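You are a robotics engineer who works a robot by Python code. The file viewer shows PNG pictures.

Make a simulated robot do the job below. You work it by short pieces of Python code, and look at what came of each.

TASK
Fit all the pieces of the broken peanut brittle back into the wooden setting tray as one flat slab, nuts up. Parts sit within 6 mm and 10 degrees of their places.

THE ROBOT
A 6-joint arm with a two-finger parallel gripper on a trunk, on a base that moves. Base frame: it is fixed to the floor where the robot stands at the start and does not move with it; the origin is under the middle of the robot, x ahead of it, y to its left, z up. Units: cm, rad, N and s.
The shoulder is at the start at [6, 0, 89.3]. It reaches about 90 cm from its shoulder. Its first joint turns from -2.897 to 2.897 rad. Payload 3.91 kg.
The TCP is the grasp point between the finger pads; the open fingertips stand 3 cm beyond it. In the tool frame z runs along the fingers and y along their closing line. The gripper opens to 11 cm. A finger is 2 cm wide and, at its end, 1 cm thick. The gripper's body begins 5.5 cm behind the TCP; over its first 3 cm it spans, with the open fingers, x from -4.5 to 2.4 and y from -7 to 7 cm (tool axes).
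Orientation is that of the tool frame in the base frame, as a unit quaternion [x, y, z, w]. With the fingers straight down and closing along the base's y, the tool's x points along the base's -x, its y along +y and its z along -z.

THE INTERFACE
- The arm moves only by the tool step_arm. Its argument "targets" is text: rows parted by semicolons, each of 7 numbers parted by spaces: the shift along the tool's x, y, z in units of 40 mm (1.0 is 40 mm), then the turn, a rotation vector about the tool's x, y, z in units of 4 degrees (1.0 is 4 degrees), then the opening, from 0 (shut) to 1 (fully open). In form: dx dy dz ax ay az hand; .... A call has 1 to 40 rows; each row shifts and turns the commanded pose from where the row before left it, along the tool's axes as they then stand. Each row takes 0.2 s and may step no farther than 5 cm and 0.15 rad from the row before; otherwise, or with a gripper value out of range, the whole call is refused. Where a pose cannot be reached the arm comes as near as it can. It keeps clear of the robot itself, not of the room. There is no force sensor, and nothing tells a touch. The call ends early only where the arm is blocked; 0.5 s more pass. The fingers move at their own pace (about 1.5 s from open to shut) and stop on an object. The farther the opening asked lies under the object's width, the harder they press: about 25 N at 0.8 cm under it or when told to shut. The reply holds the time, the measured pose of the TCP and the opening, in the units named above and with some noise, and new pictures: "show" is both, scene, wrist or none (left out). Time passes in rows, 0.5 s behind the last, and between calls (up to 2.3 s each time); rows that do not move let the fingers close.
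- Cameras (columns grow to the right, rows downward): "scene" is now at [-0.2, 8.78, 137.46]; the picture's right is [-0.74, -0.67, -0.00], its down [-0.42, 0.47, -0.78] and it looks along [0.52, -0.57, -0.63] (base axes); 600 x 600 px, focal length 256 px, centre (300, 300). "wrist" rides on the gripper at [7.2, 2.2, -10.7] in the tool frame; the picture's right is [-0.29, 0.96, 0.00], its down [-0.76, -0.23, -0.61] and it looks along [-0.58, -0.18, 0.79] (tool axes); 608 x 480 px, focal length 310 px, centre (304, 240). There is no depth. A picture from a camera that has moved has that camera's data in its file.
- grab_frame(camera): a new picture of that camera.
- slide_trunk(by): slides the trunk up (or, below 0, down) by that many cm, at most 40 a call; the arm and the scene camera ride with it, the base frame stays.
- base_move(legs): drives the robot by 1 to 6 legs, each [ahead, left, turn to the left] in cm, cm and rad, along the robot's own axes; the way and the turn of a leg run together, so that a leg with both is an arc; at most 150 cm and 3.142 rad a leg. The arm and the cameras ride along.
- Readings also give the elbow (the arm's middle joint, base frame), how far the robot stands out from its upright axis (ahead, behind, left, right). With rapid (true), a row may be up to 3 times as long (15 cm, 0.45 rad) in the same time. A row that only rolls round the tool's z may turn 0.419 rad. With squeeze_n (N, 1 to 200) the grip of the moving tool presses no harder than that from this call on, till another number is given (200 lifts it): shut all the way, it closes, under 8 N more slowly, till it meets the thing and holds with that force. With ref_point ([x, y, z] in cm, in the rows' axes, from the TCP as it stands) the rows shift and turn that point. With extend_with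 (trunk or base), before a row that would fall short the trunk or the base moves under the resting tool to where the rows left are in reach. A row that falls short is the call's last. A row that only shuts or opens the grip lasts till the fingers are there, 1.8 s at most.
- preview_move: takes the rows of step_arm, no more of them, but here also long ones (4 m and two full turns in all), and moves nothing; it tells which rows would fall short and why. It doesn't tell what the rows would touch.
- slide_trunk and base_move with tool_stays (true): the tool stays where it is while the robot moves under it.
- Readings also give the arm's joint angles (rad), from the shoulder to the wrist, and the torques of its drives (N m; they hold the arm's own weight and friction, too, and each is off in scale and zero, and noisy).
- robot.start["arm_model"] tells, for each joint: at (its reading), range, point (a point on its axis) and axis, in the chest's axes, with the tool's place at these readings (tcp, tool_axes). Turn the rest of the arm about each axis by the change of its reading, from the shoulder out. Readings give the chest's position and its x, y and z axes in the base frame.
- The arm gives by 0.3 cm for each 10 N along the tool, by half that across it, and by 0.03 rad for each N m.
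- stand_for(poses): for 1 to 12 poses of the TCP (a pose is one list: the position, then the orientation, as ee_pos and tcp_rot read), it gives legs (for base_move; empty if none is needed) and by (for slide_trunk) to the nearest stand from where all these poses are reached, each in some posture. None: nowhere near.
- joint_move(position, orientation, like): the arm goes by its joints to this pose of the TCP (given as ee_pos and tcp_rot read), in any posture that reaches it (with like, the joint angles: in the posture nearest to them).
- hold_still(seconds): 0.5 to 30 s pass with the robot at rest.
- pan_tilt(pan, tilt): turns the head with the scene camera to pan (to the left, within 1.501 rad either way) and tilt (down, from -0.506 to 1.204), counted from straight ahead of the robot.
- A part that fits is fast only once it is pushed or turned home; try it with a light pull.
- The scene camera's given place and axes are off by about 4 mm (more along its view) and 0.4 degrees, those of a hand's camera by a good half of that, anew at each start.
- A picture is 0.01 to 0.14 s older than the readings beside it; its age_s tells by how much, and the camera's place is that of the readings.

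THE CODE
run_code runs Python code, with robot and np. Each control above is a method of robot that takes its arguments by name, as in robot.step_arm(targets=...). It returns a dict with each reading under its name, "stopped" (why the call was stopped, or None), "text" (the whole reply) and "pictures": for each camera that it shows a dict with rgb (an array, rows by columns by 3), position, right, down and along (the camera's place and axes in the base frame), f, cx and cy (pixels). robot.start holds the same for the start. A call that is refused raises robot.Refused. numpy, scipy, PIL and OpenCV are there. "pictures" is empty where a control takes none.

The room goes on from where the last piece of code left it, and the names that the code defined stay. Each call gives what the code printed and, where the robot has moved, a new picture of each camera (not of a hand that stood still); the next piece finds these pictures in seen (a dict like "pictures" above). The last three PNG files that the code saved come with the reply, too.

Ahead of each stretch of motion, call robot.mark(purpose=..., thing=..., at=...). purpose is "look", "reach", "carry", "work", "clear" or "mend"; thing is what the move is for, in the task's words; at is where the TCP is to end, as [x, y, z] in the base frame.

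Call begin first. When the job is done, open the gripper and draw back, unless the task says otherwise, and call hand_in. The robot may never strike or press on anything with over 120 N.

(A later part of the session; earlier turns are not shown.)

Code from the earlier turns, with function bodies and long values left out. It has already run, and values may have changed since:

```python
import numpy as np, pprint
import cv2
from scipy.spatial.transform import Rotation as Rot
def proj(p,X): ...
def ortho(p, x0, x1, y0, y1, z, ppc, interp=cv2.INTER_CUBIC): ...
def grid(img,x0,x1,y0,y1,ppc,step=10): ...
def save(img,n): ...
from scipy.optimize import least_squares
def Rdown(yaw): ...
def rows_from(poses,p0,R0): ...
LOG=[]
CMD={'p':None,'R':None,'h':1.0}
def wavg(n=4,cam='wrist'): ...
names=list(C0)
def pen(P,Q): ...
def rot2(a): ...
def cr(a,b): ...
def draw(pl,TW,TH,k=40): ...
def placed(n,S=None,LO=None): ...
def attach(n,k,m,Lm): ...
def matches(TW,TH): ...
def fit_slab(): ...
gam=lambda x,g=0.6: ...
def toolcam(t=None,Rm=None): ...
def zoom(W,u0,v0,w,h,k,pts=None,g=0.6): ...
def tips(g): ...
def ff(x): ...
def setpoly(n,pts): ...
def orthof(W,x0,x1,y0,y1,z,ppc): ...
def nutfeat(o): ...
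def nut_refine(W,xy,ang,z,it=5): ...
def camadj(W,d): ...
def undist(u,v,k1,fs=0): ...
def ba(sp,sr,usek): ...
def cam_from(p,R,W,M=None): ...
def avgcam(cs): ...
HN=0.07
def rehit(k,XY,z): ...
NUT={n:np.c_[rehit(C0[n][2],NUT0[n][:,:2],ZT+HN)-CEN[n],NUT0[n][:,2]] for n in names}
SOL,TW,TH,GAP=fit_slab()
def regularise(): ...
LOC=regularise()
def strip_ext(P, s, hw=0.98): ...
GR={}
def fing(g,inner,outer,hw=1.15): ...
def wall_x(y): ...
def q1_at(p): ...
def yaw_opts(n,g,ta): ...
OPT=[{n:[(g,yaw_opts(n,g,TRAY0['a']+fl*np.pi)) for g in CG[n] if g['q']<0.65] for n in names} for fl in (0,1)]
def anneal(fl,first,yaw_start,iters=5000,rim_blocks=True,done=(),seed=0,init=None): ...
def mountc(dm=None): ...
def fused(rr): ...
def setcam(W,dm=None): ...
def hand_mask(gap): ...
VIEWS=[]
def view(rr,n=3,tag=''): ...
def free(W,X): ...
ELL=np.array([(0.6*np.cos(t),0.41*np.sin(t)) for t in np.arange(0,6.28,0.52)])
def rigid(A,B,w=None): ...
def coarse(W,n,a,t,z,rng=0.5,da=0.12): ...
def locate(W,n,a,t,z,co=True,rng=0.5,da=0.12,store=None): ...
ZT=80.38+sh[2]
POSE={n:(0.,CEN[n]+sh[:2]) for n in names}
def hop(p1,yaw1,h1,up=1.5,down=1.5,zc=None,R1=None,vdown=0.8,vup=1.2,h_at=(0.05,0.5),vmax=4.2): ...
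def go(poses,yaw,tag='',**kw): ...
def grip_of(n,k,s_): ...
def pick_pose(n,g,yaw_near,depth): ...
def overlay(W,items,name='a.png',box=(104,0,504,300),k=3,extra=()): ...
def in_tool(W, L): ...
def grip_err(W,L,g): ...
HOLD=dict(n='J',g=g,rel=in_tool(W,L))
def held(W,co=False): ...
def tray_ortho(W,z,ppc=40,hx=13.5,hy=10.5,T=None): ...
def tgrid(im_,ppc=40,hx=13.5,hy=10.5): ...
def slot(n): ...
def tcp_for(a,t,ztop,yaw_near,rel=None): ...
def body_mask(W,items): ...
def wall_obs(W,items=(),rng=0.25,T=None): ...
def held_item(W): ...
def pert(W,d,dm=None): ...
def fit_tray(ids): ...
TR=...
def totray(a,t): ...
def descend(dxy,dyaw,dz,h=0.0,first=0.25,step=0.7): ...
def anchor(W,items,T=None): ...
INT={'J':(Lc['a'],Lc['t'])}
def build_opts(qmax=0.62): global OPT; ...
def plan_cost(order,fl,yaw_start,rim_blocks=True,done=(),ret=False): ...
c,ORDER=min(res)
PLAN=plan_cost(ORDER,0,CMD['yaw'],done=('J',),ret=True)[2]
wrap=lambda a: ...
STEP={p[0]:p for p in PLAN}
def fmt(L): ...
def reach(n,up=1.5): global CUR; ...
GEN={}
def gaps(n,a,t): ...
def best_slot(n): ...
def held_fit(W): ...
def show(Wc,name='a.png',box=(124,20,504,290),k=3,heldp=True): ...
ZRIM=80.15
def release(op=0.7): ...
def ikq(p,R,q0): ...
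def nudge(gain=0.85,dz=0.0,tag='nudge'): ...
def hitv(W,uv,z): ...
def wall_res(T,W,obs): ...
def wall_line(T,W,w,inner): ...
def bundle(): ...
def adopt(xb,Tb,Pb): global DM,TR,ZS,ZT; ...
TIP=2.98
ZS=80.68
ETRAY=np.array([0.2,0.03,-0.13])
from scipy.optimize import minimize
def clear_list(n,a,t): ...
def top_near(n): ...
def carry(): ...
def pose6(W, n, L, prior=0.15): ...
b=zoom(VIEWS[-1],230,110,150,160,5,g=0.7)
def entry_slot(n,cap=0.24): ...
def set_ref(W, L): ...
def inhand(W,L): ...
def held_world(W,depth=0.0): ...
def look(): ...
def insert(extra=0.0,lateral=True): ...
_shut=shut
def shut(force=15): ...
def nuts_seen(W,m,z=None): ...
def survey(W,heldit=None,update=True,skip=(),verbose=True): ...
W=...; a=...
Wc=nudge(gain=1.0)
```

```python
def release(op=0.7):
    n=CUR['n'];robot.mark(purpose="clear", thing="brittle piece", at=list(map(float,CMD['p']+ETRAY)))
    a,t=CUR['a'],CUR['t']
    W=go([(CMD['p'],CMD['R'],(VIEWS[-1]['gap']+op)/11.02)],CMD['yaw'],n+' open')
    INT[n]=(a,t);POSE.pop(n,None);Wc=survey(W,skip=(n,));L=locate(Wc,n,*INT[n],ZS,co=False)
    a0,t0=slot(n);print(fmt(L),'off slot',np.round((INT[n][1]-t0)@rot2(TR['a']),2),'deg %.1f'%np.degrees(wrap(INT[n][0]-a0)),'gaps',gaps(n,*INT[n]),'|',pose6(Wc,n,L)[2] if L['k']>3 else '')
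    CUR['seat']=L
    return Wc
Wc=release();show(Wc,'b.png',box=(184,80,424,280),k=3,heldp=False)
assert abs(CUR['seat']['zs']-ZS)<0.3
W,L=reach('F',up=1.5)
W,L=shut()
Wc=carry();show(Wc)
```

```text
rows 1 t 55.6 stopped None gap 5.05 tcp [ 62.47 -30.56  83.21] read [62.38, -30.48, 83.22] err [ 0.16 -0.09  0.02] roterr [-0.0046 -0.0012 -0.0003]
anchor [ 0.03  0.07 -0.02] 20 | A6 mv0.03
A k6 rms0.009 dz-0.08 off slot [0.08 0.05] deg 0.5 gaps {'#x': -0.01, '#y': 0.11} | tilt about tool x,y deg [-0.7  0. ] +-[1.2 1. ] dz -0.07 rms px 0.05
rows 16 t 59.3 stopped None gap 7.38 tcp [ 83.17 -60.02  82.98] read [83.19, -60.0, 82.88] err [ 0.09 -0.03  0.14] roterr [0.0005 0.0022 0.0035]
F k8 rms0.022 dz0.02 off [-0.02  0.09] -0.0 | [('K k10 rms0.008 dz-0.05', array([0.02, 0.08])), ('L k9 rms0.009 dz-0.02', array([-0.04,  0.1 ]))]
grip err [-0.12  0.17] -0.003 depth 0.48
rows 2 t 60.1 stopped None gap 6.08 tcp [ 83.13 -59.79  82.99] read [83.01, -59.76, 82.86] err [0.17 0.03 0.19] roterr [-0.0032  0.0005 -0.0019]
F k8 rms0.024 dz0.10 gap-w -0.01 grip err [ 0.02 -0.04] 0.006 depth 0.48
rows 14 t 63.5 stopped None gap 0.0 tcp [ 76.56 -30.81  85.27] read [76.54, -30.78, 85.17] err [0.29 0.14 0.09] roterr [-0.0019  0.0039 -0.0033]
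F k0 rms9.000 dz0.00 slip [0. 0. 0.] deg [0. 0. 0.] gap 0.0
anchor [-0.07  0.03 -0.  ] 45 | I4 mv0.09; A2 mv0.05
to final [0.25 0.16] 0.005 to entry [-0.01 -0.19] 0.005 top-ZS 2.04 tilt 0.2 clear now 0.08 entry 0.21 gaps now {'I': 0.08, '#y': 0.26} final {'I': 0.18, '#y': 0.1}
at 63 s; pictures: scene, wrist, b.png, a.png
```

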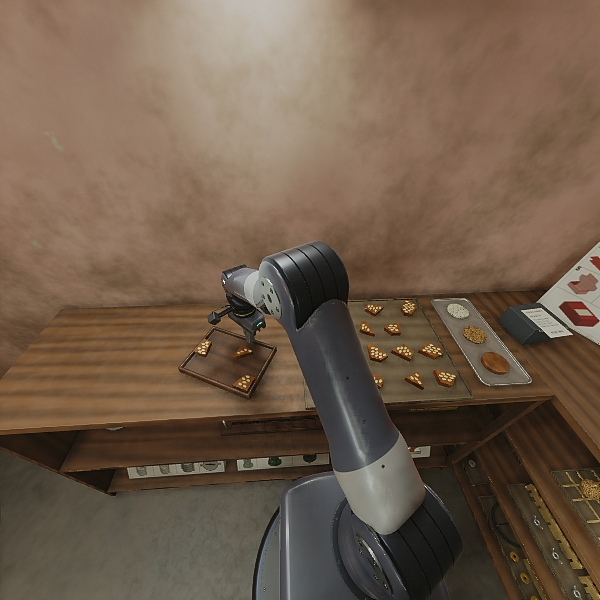

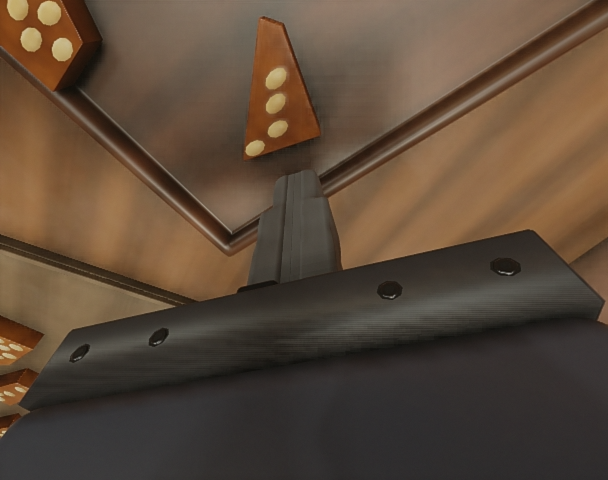

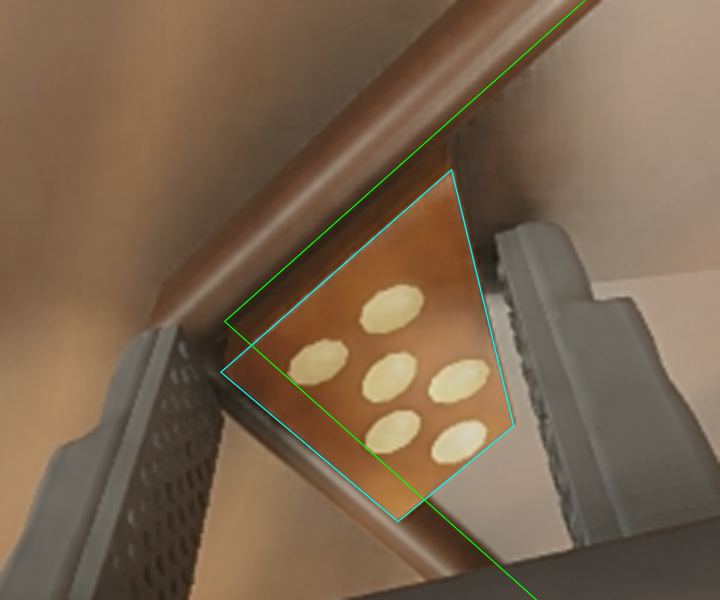

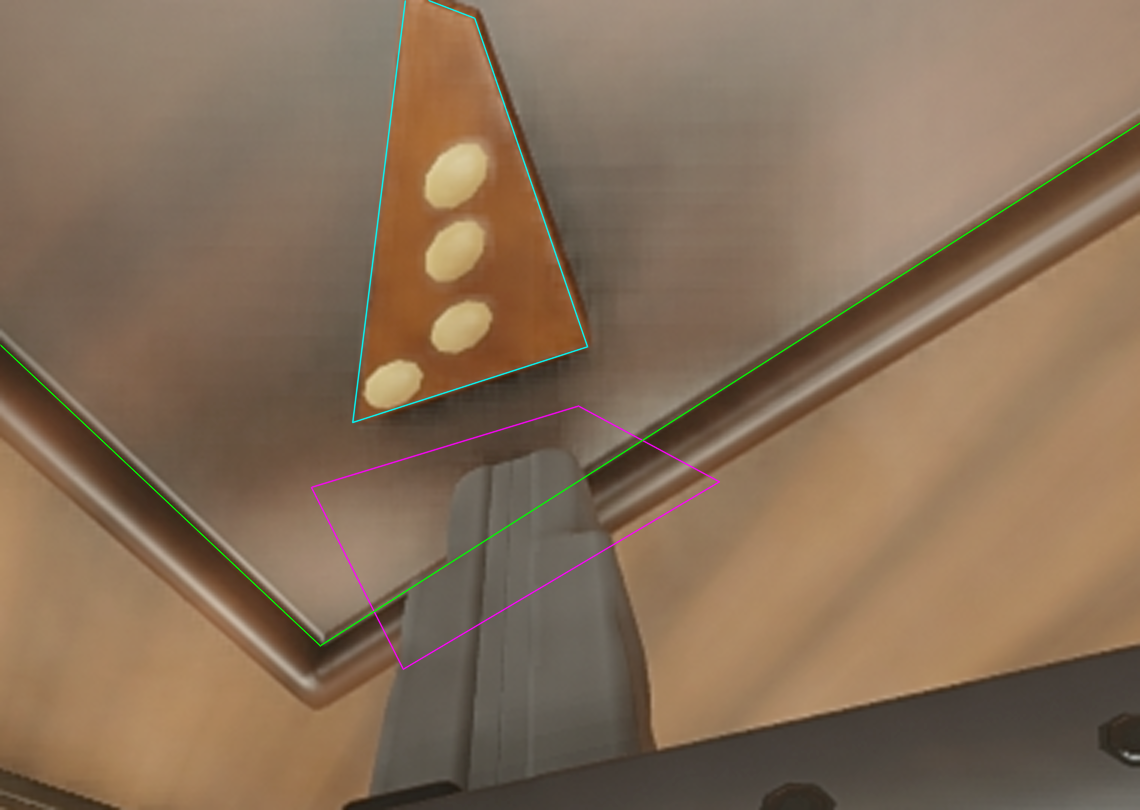

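```python
for rr in LOG[-3:]: print(rr['time_s'],rr['finger_gap'],rr['joint torques'],rr['stopped'])
print(LOG[-2]['text'])
a=zoom(VIEWS[-3],190,110,240,170,3,g=0.7);b=zoom(VIEWS[-2],190,110,240,170,3,g=0.7);save(np.hstack([a,b]),'a.png')
S6=wavg(4,'scene');Wn=VIEWS[-1]
save(np.hstack([zoom(S6,260,290,220,130,5,g=0.8),cv2.resize(zoom(Wn,0,280,100,160,4,g=0.7),(406,650))]),'b.png')
save(grid(ortho(Wn,70,100,-75,-35,ZT,20),70,100,-75,-35,20,5),'c.png')
```

```text
59.3 7.38 [-1.17, -16.73, 2.66, -6.07, 0.05, 0.24, 0.11] None
60.1 6.08 [-0.93, -15.9, 2.21, -6.68, -0.02, 0.25, 0.05] None
63.5 0.0 [0.0, -16.72, 2.64, -7.16, -0.07, 0.24, 0.09] None
time_s: 60.1
ee_pos: [83.01, -59.76, 82.86]
tcp_rot: [0.458, 0.889, -0.001, 0.0]
finger_gap: 6.08
joint angles: [0.049, 0.85, 0.0, 1.307, -0.002, 0.983, 0.962]
joint torques: [-0.93, -15.9, 2.21, -6.68, -0.02, 0.25, 0.05]
elbow: [56.78, -60.16, 124.67]
joints allow a turn about the tool's z of: [1.92, -3.84]
trunk travel left (down, up): [-42.3, 16.7]
robot x, y, heading: [25.13, -60.83, 0.055]
stands out: [63.7, 29.6, 29.6, 29.6]
chest position: [25.47, -60.55, 98.44]
chest axes: [[0.9983, 0.0583, -0.0011], [-0.0583, 0.9983, -0.0004], [0.0011, 0.0005, 1.0]]
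head pan, tilt: [-0.052, 0.75]
at 63 s; pictures: a.png, b.png, c.png
```

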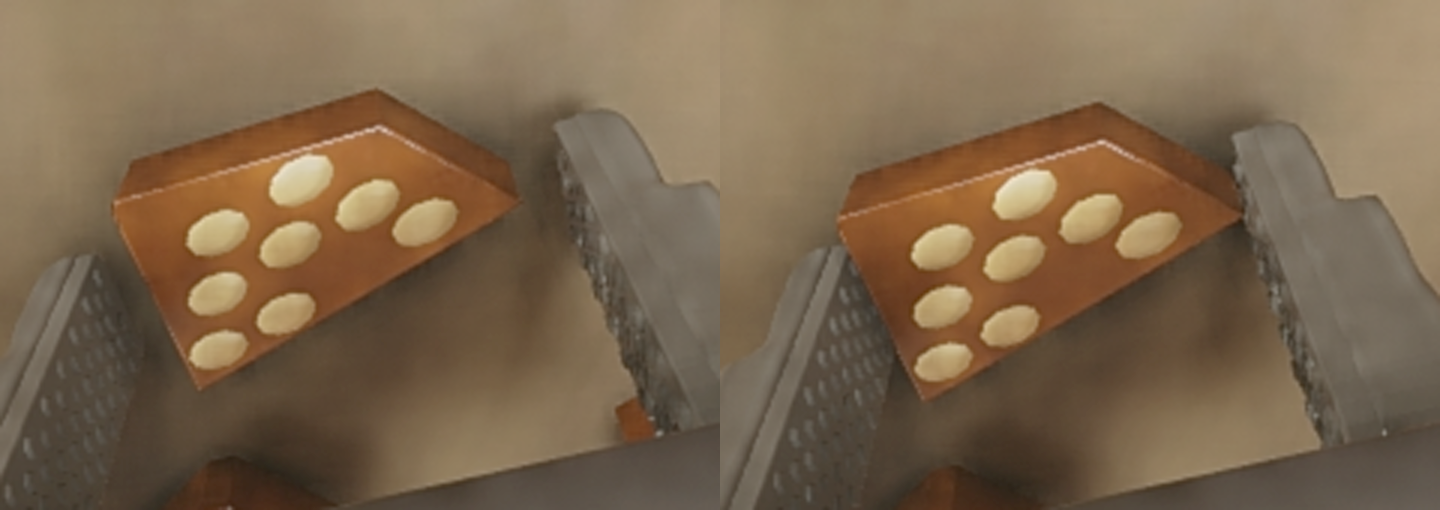

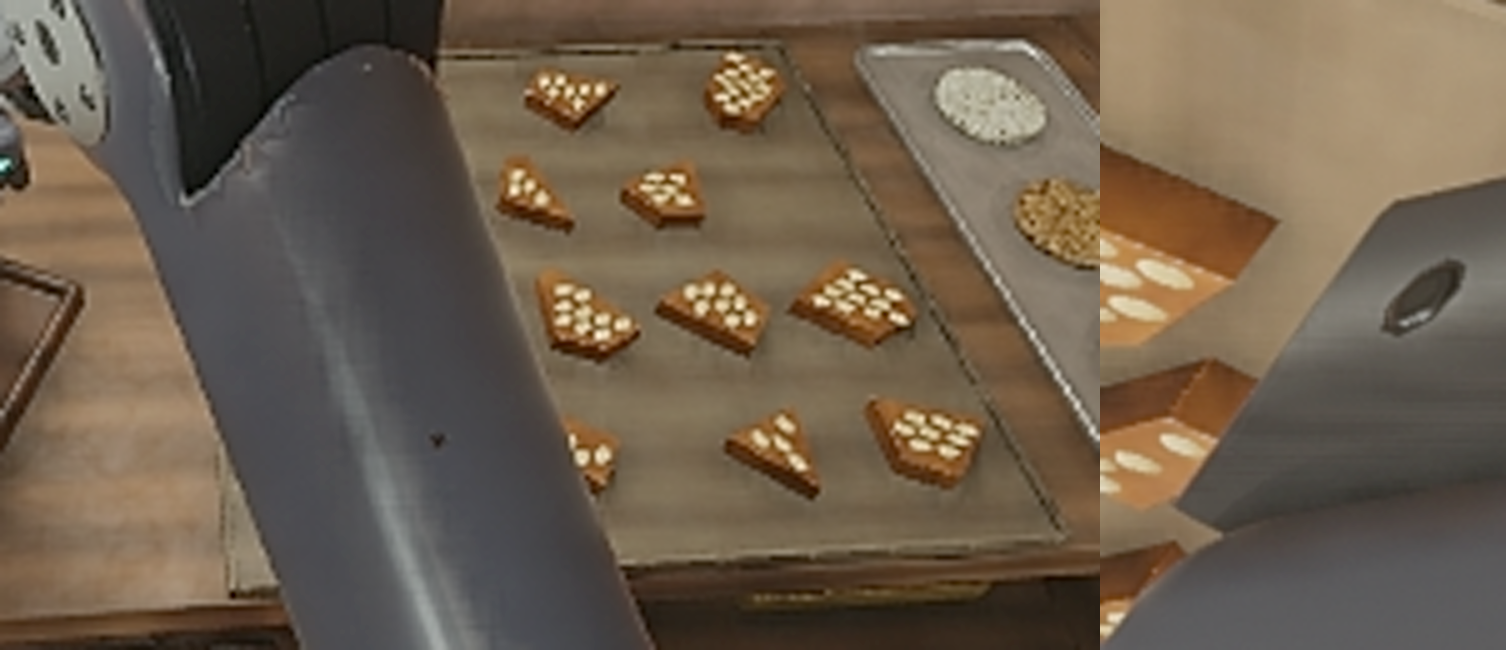

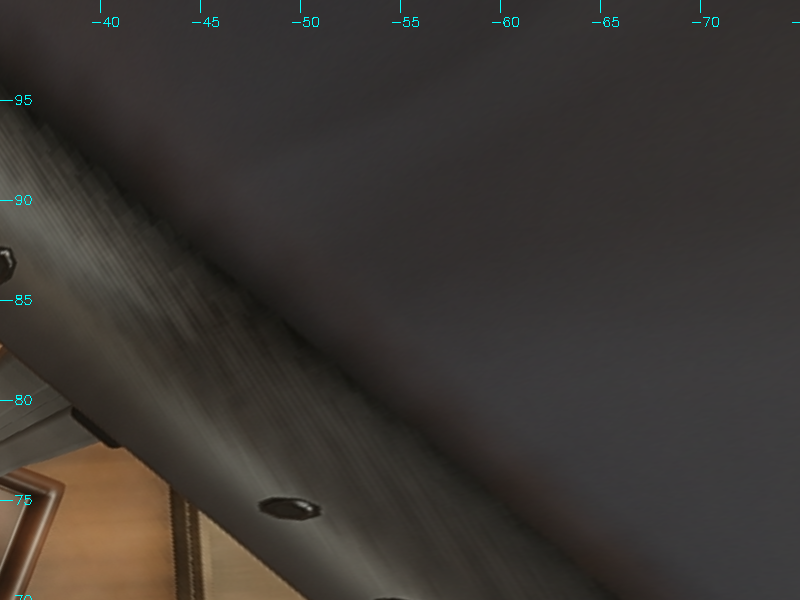

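```python
robot.mark(purpose="mend", thing="brittle piece that slipped", at=[82,-56,92])
ps=hop([82,-56,92],np.radians(-55),7.4/11.02,up=0.5,down=0,zc=90)
W=go(ps,np.radians(-55),'find F')
overlay(W,[(m,*POSE[m],ZT) for m in POSE if np.linalg.norm(POSE[m][1]-[82,-58])<20],box=(54,0,554,300),k=2)
```

```text
rows 9 t 66.5 stopped None gap 7.42 tcp [ 82.2  -55.89  91.92] read [82.25, -55.83, 91.94] err [ 0.2   0.11 -0.08] roterr [-0.0007  0.0027  0.0006]
at 66 s; pictures: scene, wrist, a.png
```

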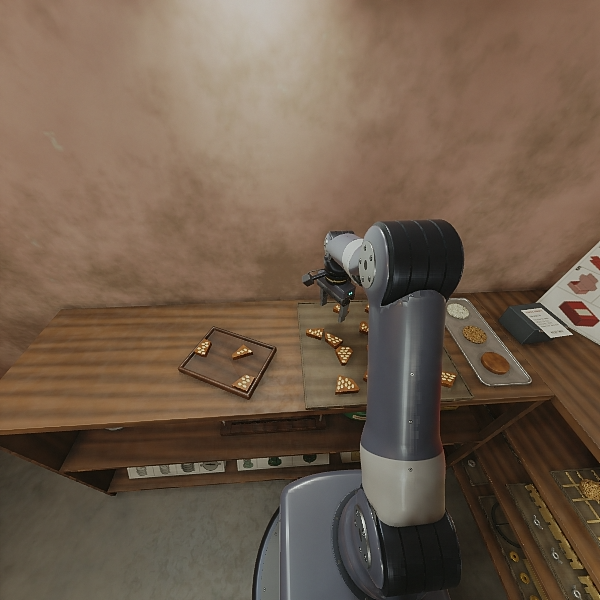

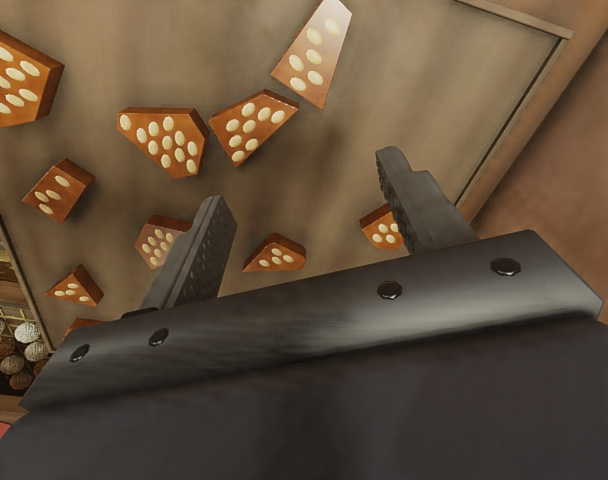

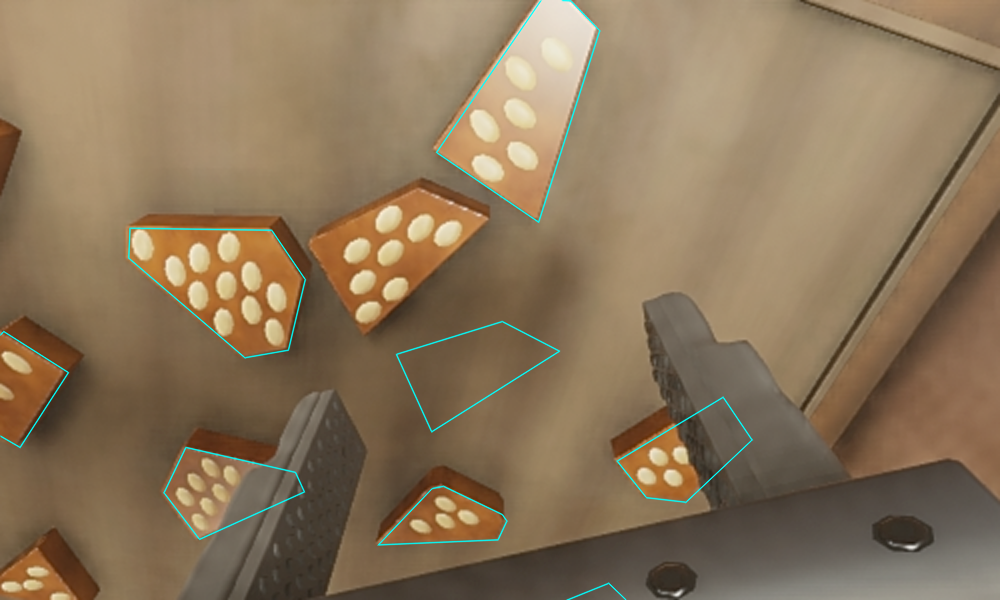

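```python
W=VIEWS[-1]
c=hitv(W,[(250,123)],ZT)[0];best=None
for a0 in (-0.35,-0.2,-0.05):
    L=locate(W,'F',a0,c,ZT,rng=1.0,da=0.1)
    if best is None or (L['k'],-L['rms'])>(best['k'],-best['rms']): best=L
print(fmt(best),best['a'],best['t'],best['t']-POSE['F'][1]);POSE['F']=(best['a'],best['t'])
PGEN={'F':1,'E':1}
for m in 'EKGPOB':
    L=locate(W,m,*POSE[m],ZT,rng=0.4,da=0.06);print(fmt(L),np.round(L['t']-POSE[m][1],2),round(L['a']-POSE[m][0],3))
    if m=='E': POSE[m]=(L['a'],L['t'])
def refresh_pblk():
    PWn={m:LOC[m]@rot2(POSE[m][0]).T+POSE[m][1] for m in POSE}
    for n in POSE:
        for g in GR[n]:
            F=[f@rot2(POSE[n][0]).T+POSE[n][1] for f in fing(g,0,2.0,1.35)]
            g['pblk']={m for m in POSE if m!=n and any(pen(f,PWn[m])>0 for f in F)}
def yaw_opts(n,g,ta):
    if n not in POSE: return []
    a,t=POSE[n];pk=t+rot2(a)@g['c'];dl=ta+SOL[n][0]-a;pl=slot(n)[1]+rot2(slot(n)[0])@g['c'];out=[]
    y0=a+np.arctan2(g['ey'][1],g['ey'][0])-np.pi/2
    for m in range(-3,4):
        yp=y0+m*np.pi
        if abs(0.058-q1_at(pk)-yp)>2.8: continue
        pts=[(rot2(yp)@np.array([-a_,b]),r_) for a_,b,r_ in ((7.2,2.2,2.8),(2.4,6.6,0),(2.4,-6.6,0),(-2.4,6.6,0),(-2.4,-6.6,0),(-4.5,2.5,0),(-4.5,-2.5,0))]
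        clr=min(wall_x((pk+q)[1])-(pk+q)[0]-r_ for q,r_ in pts)
        if clr<1.0: continue
        for j in range(-2,3):
            yl=yp+dl+2*np.pi*j
            if abs(0.058-q1_at(pl)-yl)<2.8: out.append((yp,yl,clr))
    return out
refresh_pblk();build_opts(0.8)
for n in 'FKE': print(n,[(g['k'],g['kind'],round(g['s'],1),round(g['q'],2),''.join(sorted(g['blk'])),''.join(g['pblk'])) for g,o in OPT[0][n]])
_pc=plan_cost
def plan_cost(*a,**k):
    try: return _pc(*a,**k)
    except (IndexError,ValueError): return 99
def replan(first=[],iters=6000,seeds=4):
    global ORDER,PLAN,STEP
    done=tuple(INT);res=[anneal(0,first,CMD['yaw'],iters,done=done,seed=i,init=[n for n in ORDER if n not in done and n not in first] if i==0 else None) for i in range(seeds)]
    for c,o in res: print(round(c,2),''.join(first+o))
    ORDER=first+min(res)[1];PLAN=_pc(ORDER,0,CMD['yaw'],done=done,ret=True)[2];STEP={p[0]:p for p in PLAN}
    for n,g,yp,yl,drop,clr in PLAN: print('  ',n,g['k'],g['kind'],'s',round(g['s'],1),'w',round(g['w'],1),'mar',round(g['mar'],2),round(np.degrees(yp)),round(np.degrees(yl)),drop,round(clr,1),''.join(sorted(g['blk'])))
replan(['K'])
```

```text
F k8 rms0.018 dz0.06 0.11141322425084965 [ 78.54359426 -56.61924792] [-3.89517319  3.52964254]
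E k6 rms0.013 dz-0.10 [-0.13  0.06] -0.002
K k11 rms0.006 dz-0.03 [-0.12  0.03] 0.003
G k4 rms0.029 dz0.01 [-0.13  0.05] 0.015
P k3 rms0.012 dz0.23 [-0.2 -0. ] 0.006
O k4 rms0.006 dz0.11 [-0.15  0.02] -0.005
B k3 rms0.010 dz-0.27 [-0.14  0.08] -0.005
F [(1, 'tip', np.float64(-0.2), np.float64(0.11), '#DM', 'KE'), (2, 'tip', np.float64(1.6), np.float64(0.74), '#GIMQ', 'K'), (0, 'wedge', np.float64(0.0), np.float64(0.76), '#I', ''), (2, 'wedge', np.float64(-0.1), np.float64(0.76), '#GI', ''), (2, 'wedge', np.float64(-0.3), np.float64(0.78), '#I', '')]
K [(0, 'tip', np.float64(0.0), np.float64(0.1), 'DJN', ''), (2, 'tip', np.float64(0.2), np.float64(0.11), 'BJN', 'F'), (1, 'flat', np.float64(0.0), np.float64(0.27), 'CEJNR', 'F'), (4, 'flat', np.float64(0.0), np.float64(0.27), 'CEJR', 'F'), (4, 'flat', np.float64(0.1), np.float64(0.28), 'CEJNR', 'F'), (1, 'flat', np.float64(-0.2), np.float64(0.29), 'CENR', 'F'), (1, 'flat', np.float64(0.3), np.float64(0.29), 'BCEJR', 'F'), (4, 'flat', np.float64(-0.4), np.float64(0.31), 'BCEJR', 'F'), (4, 'flat', np.float64(0.3), np.float64(0.32), 'CENR', 'F'), (4, 'flat', np.float64(-0.5), np.float64(0.33), 'BCEJPR', 'F'), (1, 'flat', np.float64(0.6), np.float64(0.35), 'BCEJPR', 'F'), (4, 'flat', np.float64(-0.7), np.float64(0.42), 'BEJPR', 'F'), (1, 'flat', np.float64(0.8), np.float64(0.47), 'BEJPR', 'F'), (2, 'tip', np.float64(0.7), np.float64(0.48), 'BJN', '')]
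E [(2, 'tip', np.float64(0.4), np.float64(0.14), '#JK', 'F'), (2, 'tip', np.float64(0.2), np.float64(0.24), '#JKN', 'F'), (2, 'tip', np.float64(0.9), np.float64(0.54), '#JKP', 'F'), (3, 'tip', np.float64(1.6), np.float64(0.66), '#CP', 'F'), (3, 'tip', np.float64(1.5), np.float64(0.67), '#CP', '')]
11.76 KPEFMHRQBLOGNDC
11.65 KHRBLOGEFMPNDQC
11.72 KHRBLONGEPCFDMQ
11.76 KPERFMHQBLOGNDC
   K 0 tip s 0.0 w 4.8 mar 0.87 17 -5 2 22.1 DJN
   H 3 tip s 0.0 w 5.0 mar 0.95 -4 -22 1 13.1 #GL
   R 1 tip s -0.3 w 5.6 mar 0.91 -38 -46 1 30.0 #BD
   B 4 flat s 0.1 w 5.2 mar 0.9 -33 -112 2 1.9 #JK
   L 3 tip s -0.1 w 4.3 mar 0.88 -134 -4 2 18.1 AHO
   O 4 tip s -0.3 w 6.3 mar 0.9 -14 68 1 32.8 #GN
   G 3 tip s 0.0 w 3.4 mar 0.89 22 109 2 12.3 HILQ
   E 3 tip s 1.5 w 3.8 mar 0.77 92 -6 1 12.3 #CP
   F 1 tip s -0.2 w 6.1 mar 0.91 -48 -40 1 14.4 #DM
   M 3 tip s -0.3 w 5.2 mar 0.9 -62 40 1 21.0 #Q
   P 3 flat s 0.0 w 5.1 mar 0.98 -27 68 2 30.5 #J
   N 4 wedge s -0.1 w 4.5 mar 0.81 55 51 0 20.7 CD
   D 0 tip s -0.7 w 5.7 mar 0.72 6 184 2 4.6 #FIKR
   Q 2 tip s 0.0 w 4.5 mar 0.87 114 157 2 30.4 #GHIM
   C 2 tip s 0.7 w 4.4 mar 0.86 74 174 2 2.0 ENO
at 66 s; pictures: none, as the robot has not moved
```

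```python
cs=np.array([-0.135,0.04]);POSE['F']=(POSE['F'][0],POSE['F'][1]-cs);POSE['E']=(POSE['E'][0],POSE['E'][1]-cs);PGEN={'F':1}
for n in names:
    for g in GR[n]:
        Q=np.c_[LOC[n]@g['ex'],LOC[n]@g['ey']];pts=strip_ext(Q,g['s']);yo=pts[:,1].min();par=pts[pts[:,1]<yo+(0.11 if g['sl']<4 else 0.05)]
        g['xo']=0.0 if par[:,0].min()<0<par[:,0].max() else float(np.abs(par[:,0]).min())
        g['q']={'flat':0,'tip':0.12,'wedge':0.1+g['sl']*0.03}[g['kind']]+0.9*max(0,0.85-g['mar'])+0.08*g['s']**2+0.3*g['xo']**2
refresh_pblk()
print([(g['k'],round(g['s'],1),round(g['xo'],2),round(g['q'],2),round(g['w'],1),''.join(sorted(g['blk'])),''.join(g['pblk'])) for g in GR['F'] if g['kind']=='wedge' and g['xo']<0.35])
g=min([g for g in GR['F'] if not g['pblk']],key=lambda g:g['q']);print(g['k'],g['s'],g['w'],[np.round(np.degrees(o[:2])) for o in yaw_opts('F',g,TR['a'])],np.degrees(CMD['yaw']))
```

```text
[(0, np.float64(0.7), 0.28, np.float64(1.21), np.float64(3.1), '#I', ''), (2, np.float64(-1.3), 0.32, np.float64(0.79), np.float64(2.9), '#I', ''), (2, np.float64(-1.2), 0.22, np.float64(0.75), np.float64(2.9), '#I', ''), (2, np.float64(-1.1), 0.12, np.float64(0.72), np.float64(3.0), '#I', ''), (2, np.float64(-1.0), 0.02, np.float64(0.7), np.float64(3.0), '#I', ''), (2, np.float64(-0.9), 0.08, np.float64(0.69), np.float64(3.0), '#I', ''), (2, np.float64(-0.8), 0.18, np.float64(0.68), np.float64(3.1), '#I', ''), (2, np.float64(-0.7), 0.28, np.float64(0.69), np.float64(3.1), '#I', '')]
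2 -0.7999999999999992 3.0637671305646457 [array([-120., -112.]), array([60., 68.])] -55.0
at 66 s; pictures: none, as the robot has not moved
```

```python
DEPTH={0:0.85,1:0.78,2:0.76}
EPAN=np.array([0.15,0.0,0.08])
def still(ps,k=1): return ps+[ps[-1]]*k
def reach(n,up=1.7,purpose="reach"):
    global CUR
    _,g,yp,yl,drop,clr=STEP[n];pp,y=pick_pose(n,g,yp,DEPTH[drop]);CUR=dict(n=n,g=g,yl=yl,drop=drop,depth=DEPTH[drop])
    ps=still(hop(pp-EPAN,y,(g['w']+1.3)/11.02,up=up,down=1.4+DEPTH[drop],zc=88,h_at=(0.05,0.6)))
    pv=robot.preview_move(targets=rows_from(ps,CMD['p'],CMD['R']))['text'];assert pv.startswith('every'),pv
    robot.mark(purpose=purpose, thing="brittle piece", at=list(map(float,pp)))
    W=go(ps,y,'at '+n);L=locate(W,n,*POSE[n],ZT,store='pan' if n not in PGEN else None);CUR['L']=L
    for m in POSE:
        if m!=n and m not in PGEN and np.linalg.norm(POSE[m][1]-pp[:2])<15:
            L2=locate(W,m,*POSE[m],ZT,rng=0.3,da=0.02,store='pan')
            if L2['k']<3: W['obs'].pop((m,'pan'),None)
    d,da=grip_err(W,L,g);print(fmt(L),'off',np.round(L['t']-POSE[n][1],2),'grip err',np.round(d,2),round(da,3),'depth',round(ZT-W['p'][2]+TIP,2))
    return W,L
def shut(force=12):
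    global HOLD
    W=VIEWS[-1];L=CUR['L'];g=CUR['g'];n=CUR['n'];assert L['k']>=3 and L['rms']<0.07
    d,da=grip_err(W,L,g);dz=(ZT+0.3*(L['zs']-ZT)*(L['k']>=6)-CUR['depth']+TIP)-W['p'][2];assert np.linalg.norm(d)<0.7 and abs(da)<0.06 and abs(dz)<0.4
    y=CMD['yaw']+da;p2=CMD['p']+np.r_[d,dz];t0=LOG[-1]['time_s']
    W=go([(p2,Rdown(y),(g['w']+0.6)/11.02)]+[(p2,Rdown(y),0.0)]*3,y,n+' shut',squeeze_n=force)
    L=locate(W,n,L['a'],L['t'],ZT,rng=0.3,da=0.1 if g['kind']!='wedge' else 0.32);d,da=grip_err(W,L,g)
    HOLD=dict(n=n,g=g,rel=in_tool(W,L));set_ref(W,L);inhand(W,L)
    print(fmt(L),'took %.1f s'%(LOG[-1]['time_s']-t0),'gap-w %.2f'%(W['gap']-g['w']),'grip err',np.round(d,2),round(da,3),'depth',round(TIP-HOLD['rel'][1][2],2))
    return W,L
def lift_check(h=1.0):
    n=CUR['n'];a,t=best_slot(n);p,y=tcp_for(a,t,ZS+0.3,CUR['yl']);robot.mark(purpose="carry", thing="brittle piece", at=list(map(float,p)))
    g0=VIEWS[-1]['gap'];W=go([(CMD['p']+[0,0,z],CMD['R'],0.0) for z in (0.35*h,h)],CMD['yaw'],n+' lifted')
    L=held_fit(W);x=inhand(W,L);print(fmt(L),'slip',np.round(x[:3],2),'deg',np.round(np.degrees(x[3:]),1),'gap change %.2f'%(W['gap']-g0))
    return L['k']>=3 and abs(W['gap']-g0)<0.15 and np.abs(x[:3]).max()<0.12 and np.abs(np.degrees(x[3:])).max()<4
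STEP['F']=('F',g,np.radians(-120),np.radians(-112),2,10)
W,L=reach('F',up=0,purpose="mend")
W,L=shut()
assert abs(W['gap']-g['w'])<0.3
print(lift_check())
save(np.hstack([zoom(VIEWS[k],200,90,200,190,3,g=0.7) for k in (-2,-1)]),'a.png')
```

```text
rows 13 t 69.1 stopped None gap 4.42 tcp [ 78.72 -55.81  82.57] read [78.79, -55.75, 82.6] err [-0.09  0.09  0.  ] roterr [-0.0042  0.0027 -0.0021]
F k8 rms0.020 dz0.14 off [-0.12  0.04] grip err [ 0.09 -0.08] 0.001 depth 0.82
rows 4 t 70.8 stopped None gap 3.02 tcp [ 78.99 -55.98  82.72] read [79.0, -55.99, 82.68] err [ 0.09 -0.01  0.05] roterr [ 0.0004  0.0011 -0.0018]
F k6 rms0.026 dz0.16 took 1.7 s gap-w -0.04 grip err [-0.03  0.01] 0.002 depth 0.7
rows 2 t 71.6 stopped None gap 3.02 tcp [ 78.88 -55.89  83.55] read [79.03, -55.73, 83.54] err [-0.02  0.09 -0.12] roterr [ 0.0011  0.0014 -0.0005]
F k6 rms0.022 dz0.13 slip [-0.   -0.01 -0.  ] deg [0.1 0.2 0.1] gap change 0.00
True
at 72 s; pictures: scene, wrist, a.png
```

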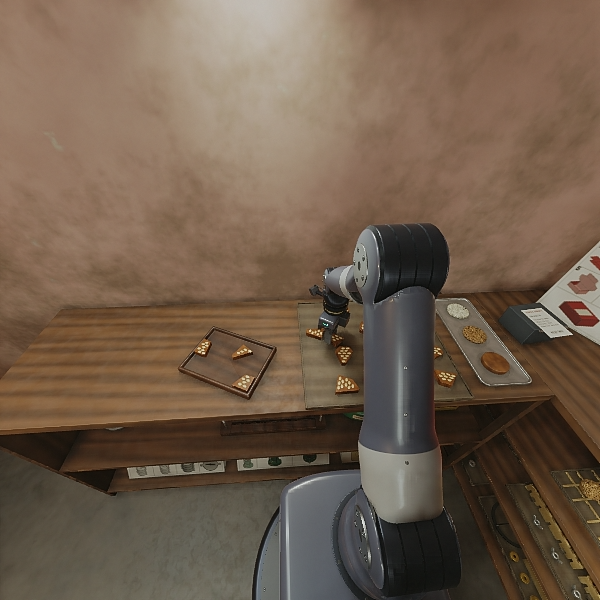

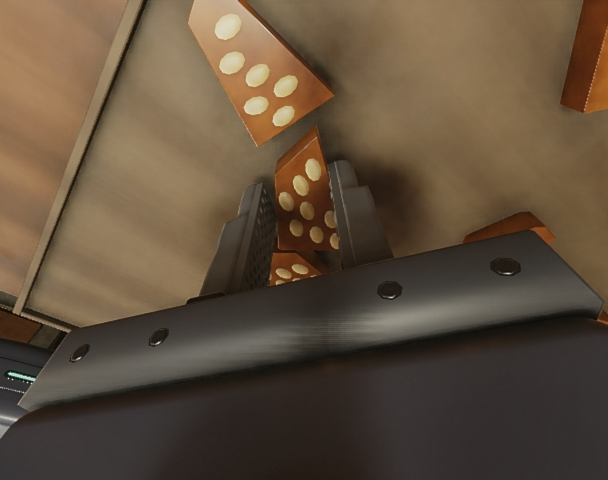

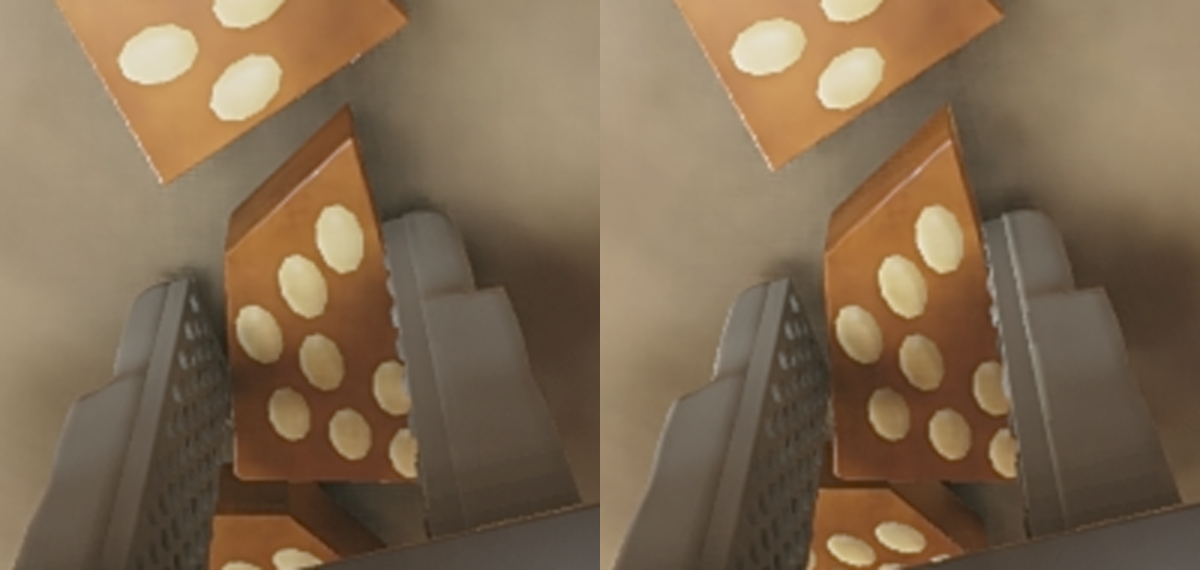

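```python
def carry(up=1.1):
    n=CUR['n'];a,t=entry_slot(n);p,y=tcp_for(a,t,top_near(n)+1.52+0.35,CUR['yl'])
    ps=still(hop(p-ETRAY,y,0.0,up=up,down=1.2,zc=88.5))
    pv=robot.preview_move(targets=rows_from(ps,CMD['p'],CMD['R']))['text'];assert pv.startswith('every'),pv
    robot.mark(purpose="carry", thing="brittle piece", at=[float(p[0]),float(p[1]),float(p[2]-1.2)])
    W=go(ps,y,n+' hover');assert W['gap']>1;return look()
ETRAY=np.array([0.22,0.05,0.0])
Wc=carry();show(Wc,k=2)
```

```text
rows 14 t 75.3 stopped None gap 3.02 tcp [ 76.01 -30.67  84.82] read [75.95, -30.62, 84.85] err [ 0.11 -0.07 -0.01] roterr [ 0.0021  0.0028 -0.0054]
F k6 rms0.023 dz0.16 slip [-0.01  0.   -0.01] deg [-0. -0. -0.] gap 3.02
anchor [ 0.08 -0.01  0.02] 20 | I2 mv0.06; A4 mv0.03
to final [0.34 0.45] 0.004 to entry [0.06 0.06] 0.004 top-ZS 1.90 tilt 0.2 clear now 0.19 entry 0.20 gaps now {'I': 0.19, '#y': 0.24} final {'I': 0.18, '#y': 0.1}
at 75 s; pictures: scene, wrist, a.png
```

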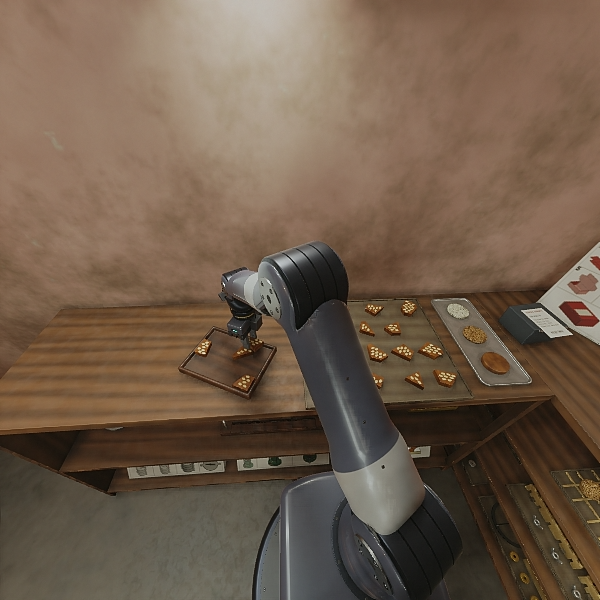

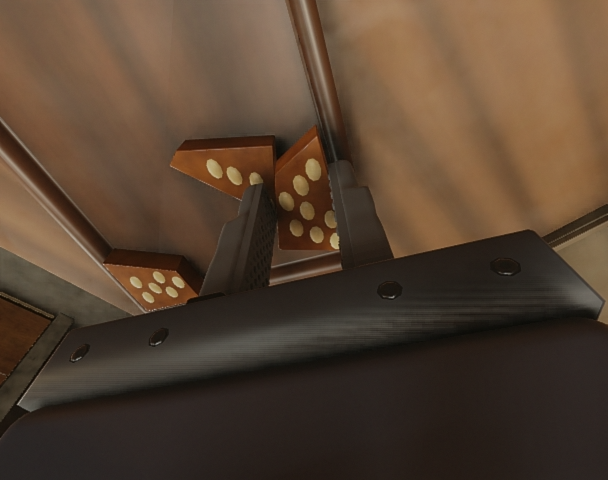

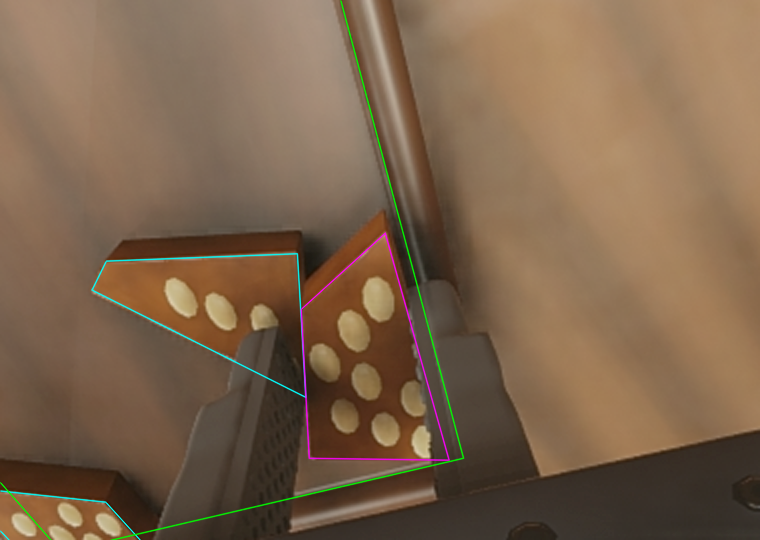

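```python
def insert(extra=0.0,lateral=True):
    n=CUR['n'];dep=CUR['depth']
    zt=[ZS+0.04,max(ZS+0.04,ZRIM+0.08+dep),ZS+0.15+dep][CUR['drop']]+extra
    off=CUR['t']-CUR['Wc']['p'][:2];p0=CMD['p'];y0=CMD['yaw']
    def at(dt,da,z):
        return (p0+np.r_[dt-(rot2(da)@off-off),z-CUR['z']],Rdown(y0+da),0.0)
    ze=top_near(n)+1.52;k=1.0*lateral;de,ae=k*CUR['dte'],k*CUR['dae']
    ps=[at(de,ae,min(CUR['z']-0.04,ze+0.25)),at(de,ae,ze),at(de,ae,max(zt,ze-0.35))]
    same=np.linalg.norm(CUR['dt']-CUR['dte'])<0.05
    dt,da=(de,ae) if same else (CUR['dt']-CUR['dte']+de,CUR['da']-CUR['dae']+ae)
    if ze-0.35-zt>0.5: ps.append(at((de+dt)/2,(ae+da)/2,(ze-0.35+zt)/2-0.05))
    ps.append(at(dt,da,zt))
    robot.mark(purpose="carry", thing="brittle piece", at=list(map(float,ps[-1][0]+ETRAY)))
    W=go(still(ps),y0+da,n+' down');print('aim top-ZS %.2f'%(zt-ZS),'torques',LOG[-2]['joint torques'][1:4:2],LOG[-1]['joint torques'][1:4:2]);return look()
Wc=insert();show(Wc,k=2)
```

```text
rows 5 t 76.5 stopped None gap 3.02 tcp [ 76.29 -30.09  83.85] read [76.46, -30.15, 83.71] err [0.05 0.07 0.06] roterr [ 0.0014  0.0022 -0.0061]
aim top-ZS 0.86 torques [-17.54, -6.96] [-16.95, -6.75]
F k6 rms0.023 dz0.16 slip [-0.01  0.   -0.01] deg [ 0.   0.1 -0.1] gap 3.02
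anchor [ 0.02 -0.01 -0.01] 25 | I1 mv0.05
to final [-0.   -0.06] 0.001 to entry [-0.28 -0.45] 0.001 top-ZS 0.81 tilt 0.2 clear now 0.11 entry 0.20 gaps now {'I': 0.14, '#y': 0.12} final {'I': 0.18, '#y': 0.1}
at 76 s; pictures: scene, wrist, a.png
```

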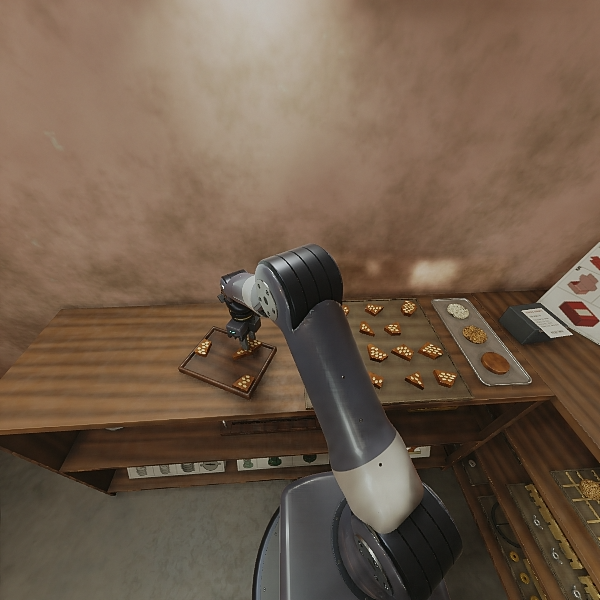

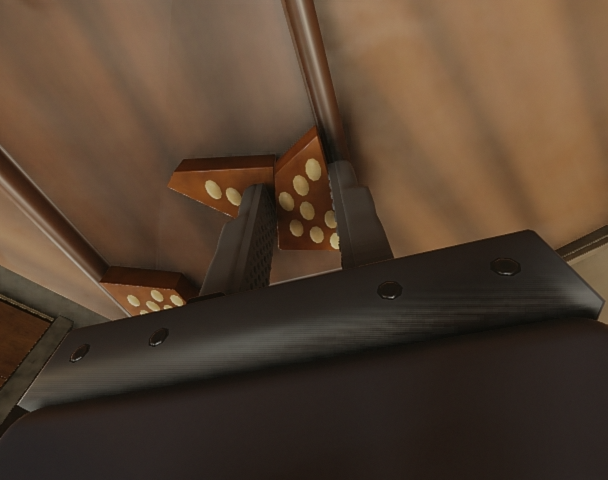

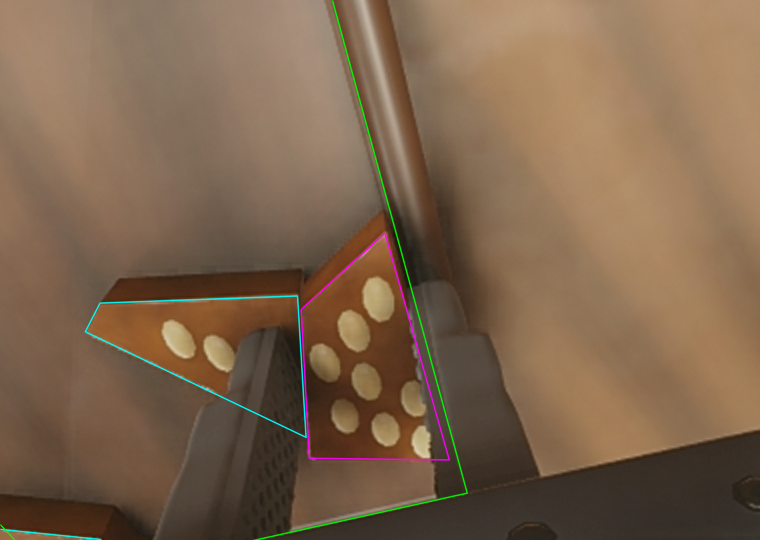

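```python
def release(op=0.7):
    n=CUR['n'];robot.mark(purpose="clear", thing="brittle piece", at=list(map(float,CMD['p']+ETRAY)))
    a,t=CUR['a'],CUR['t']
    W=go(still([(CMD['p'],CMD['R'],(VIEWS[-1]['gap']+op)/11.02)]),CMD['yaw'],n+' open')
    INT[n]=(a,t);POSE.pop(n,None);Wc=survey(W,skip=(n,));L=locate(Wc,n,*INT[n],ZS,co=False)
    a0,t0=slot(n);print(fmt(L),'off slot',np.round((INT[n][1]-t0)@rot2(TR['a']),2),'deg %.1f'%np.degrees(wrap(INT[n][0]-a0)),'gaps',gaps(n,*INT[n]),'|',pose6(Wc,n,L)[2] if L['k']>3 else '')
    CUR['seat']=L;CUR['moved']=np.linalg.norm(INT[n][1]-t)
    return Wc
Wc=release();show(Wc,k=3,box=(154,80,434,290),heldp=False)
refresh_pblk();build_opts(0.62);replan()
```

```text
rows 2 t 77.2 stopped None gap 3.73 tcp [ 76.26 -30.25  83.7 ] read [76.41, -30.16, 83.71] err [ 0.02 -0.09 -0.08] roterr [-0.0007  0.003   0.0012]
anchor [-0.    0.03  0.01] 22 | I1 mv0.07; F8 mv0.12
F k8 rms0.019 dz0.14 off slot [ 0.06 -0.02] deg 2.0 gaps {'I': 0.13, '#y': 0.0} | tilt about tool x,y deg [-1.   0.3] +-[0.9 1.1] dz 0.13 rms px 0.15
10.47 KPMHRQBLOGNDEC
10.47 KPMHRQBLOGNDEC
10.47 KPRMHQBLOGNDEC
10.47 KPMHRQBLOGNDEC
   K 1 flat s -0.2 w 5.9 mar 0.54 -94 -117 0 20.8 CENR
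   P 2 wedge s -0.7 w 2.8 mar 0.93 -117 -22 1 27.2 #E
   M 3 tip s -0.3 w 5.2 mar 0.9 -62 40 1 21.0 #Q
   H 3 tip s 0.0 w 5.0 mar 0.95 -4 -22 1 13.1 #GL
   R 1 tip s -0.3 w 5.6 mar 0.91 -38 -46 1 30.0 #BD
   Q 2 tip s 0.0 w 4.5 mar 0.87 -66 -23 2 30.4 #GHIM
   B 4 flat s -0.8 w 5.1 mar 0.94 -33 -112 2 2.6 #J
   L 3 tip s -0.1 w 4.3 mar 0.88 -134 -4 2 18.1 AHO
   O 4 tip s -0.3 w 6.3 mar 0.9 -14 68 1 32.8 #GN
   G 3 tip s 0.0 w 3.4 mar 0.89 22 109 2 12.3 HILQ
   N 4 wedge s -0.1 w 4.5 mar 0.81 55 51 0 20.7 CD
   D 0 tip s -0.7 w 5.7 mar 0.72 6 184 2 4.6 #FIKR
   E 2 tip s 0.4 w 5.4 mar 0.9 166 68 2 9.6 #JK
   C 2 tip s 0.7 w 4.4 mar 0.86 74 174 2 2.0 ENO
at 77 s; pictures: scene, wrist, a.png
```

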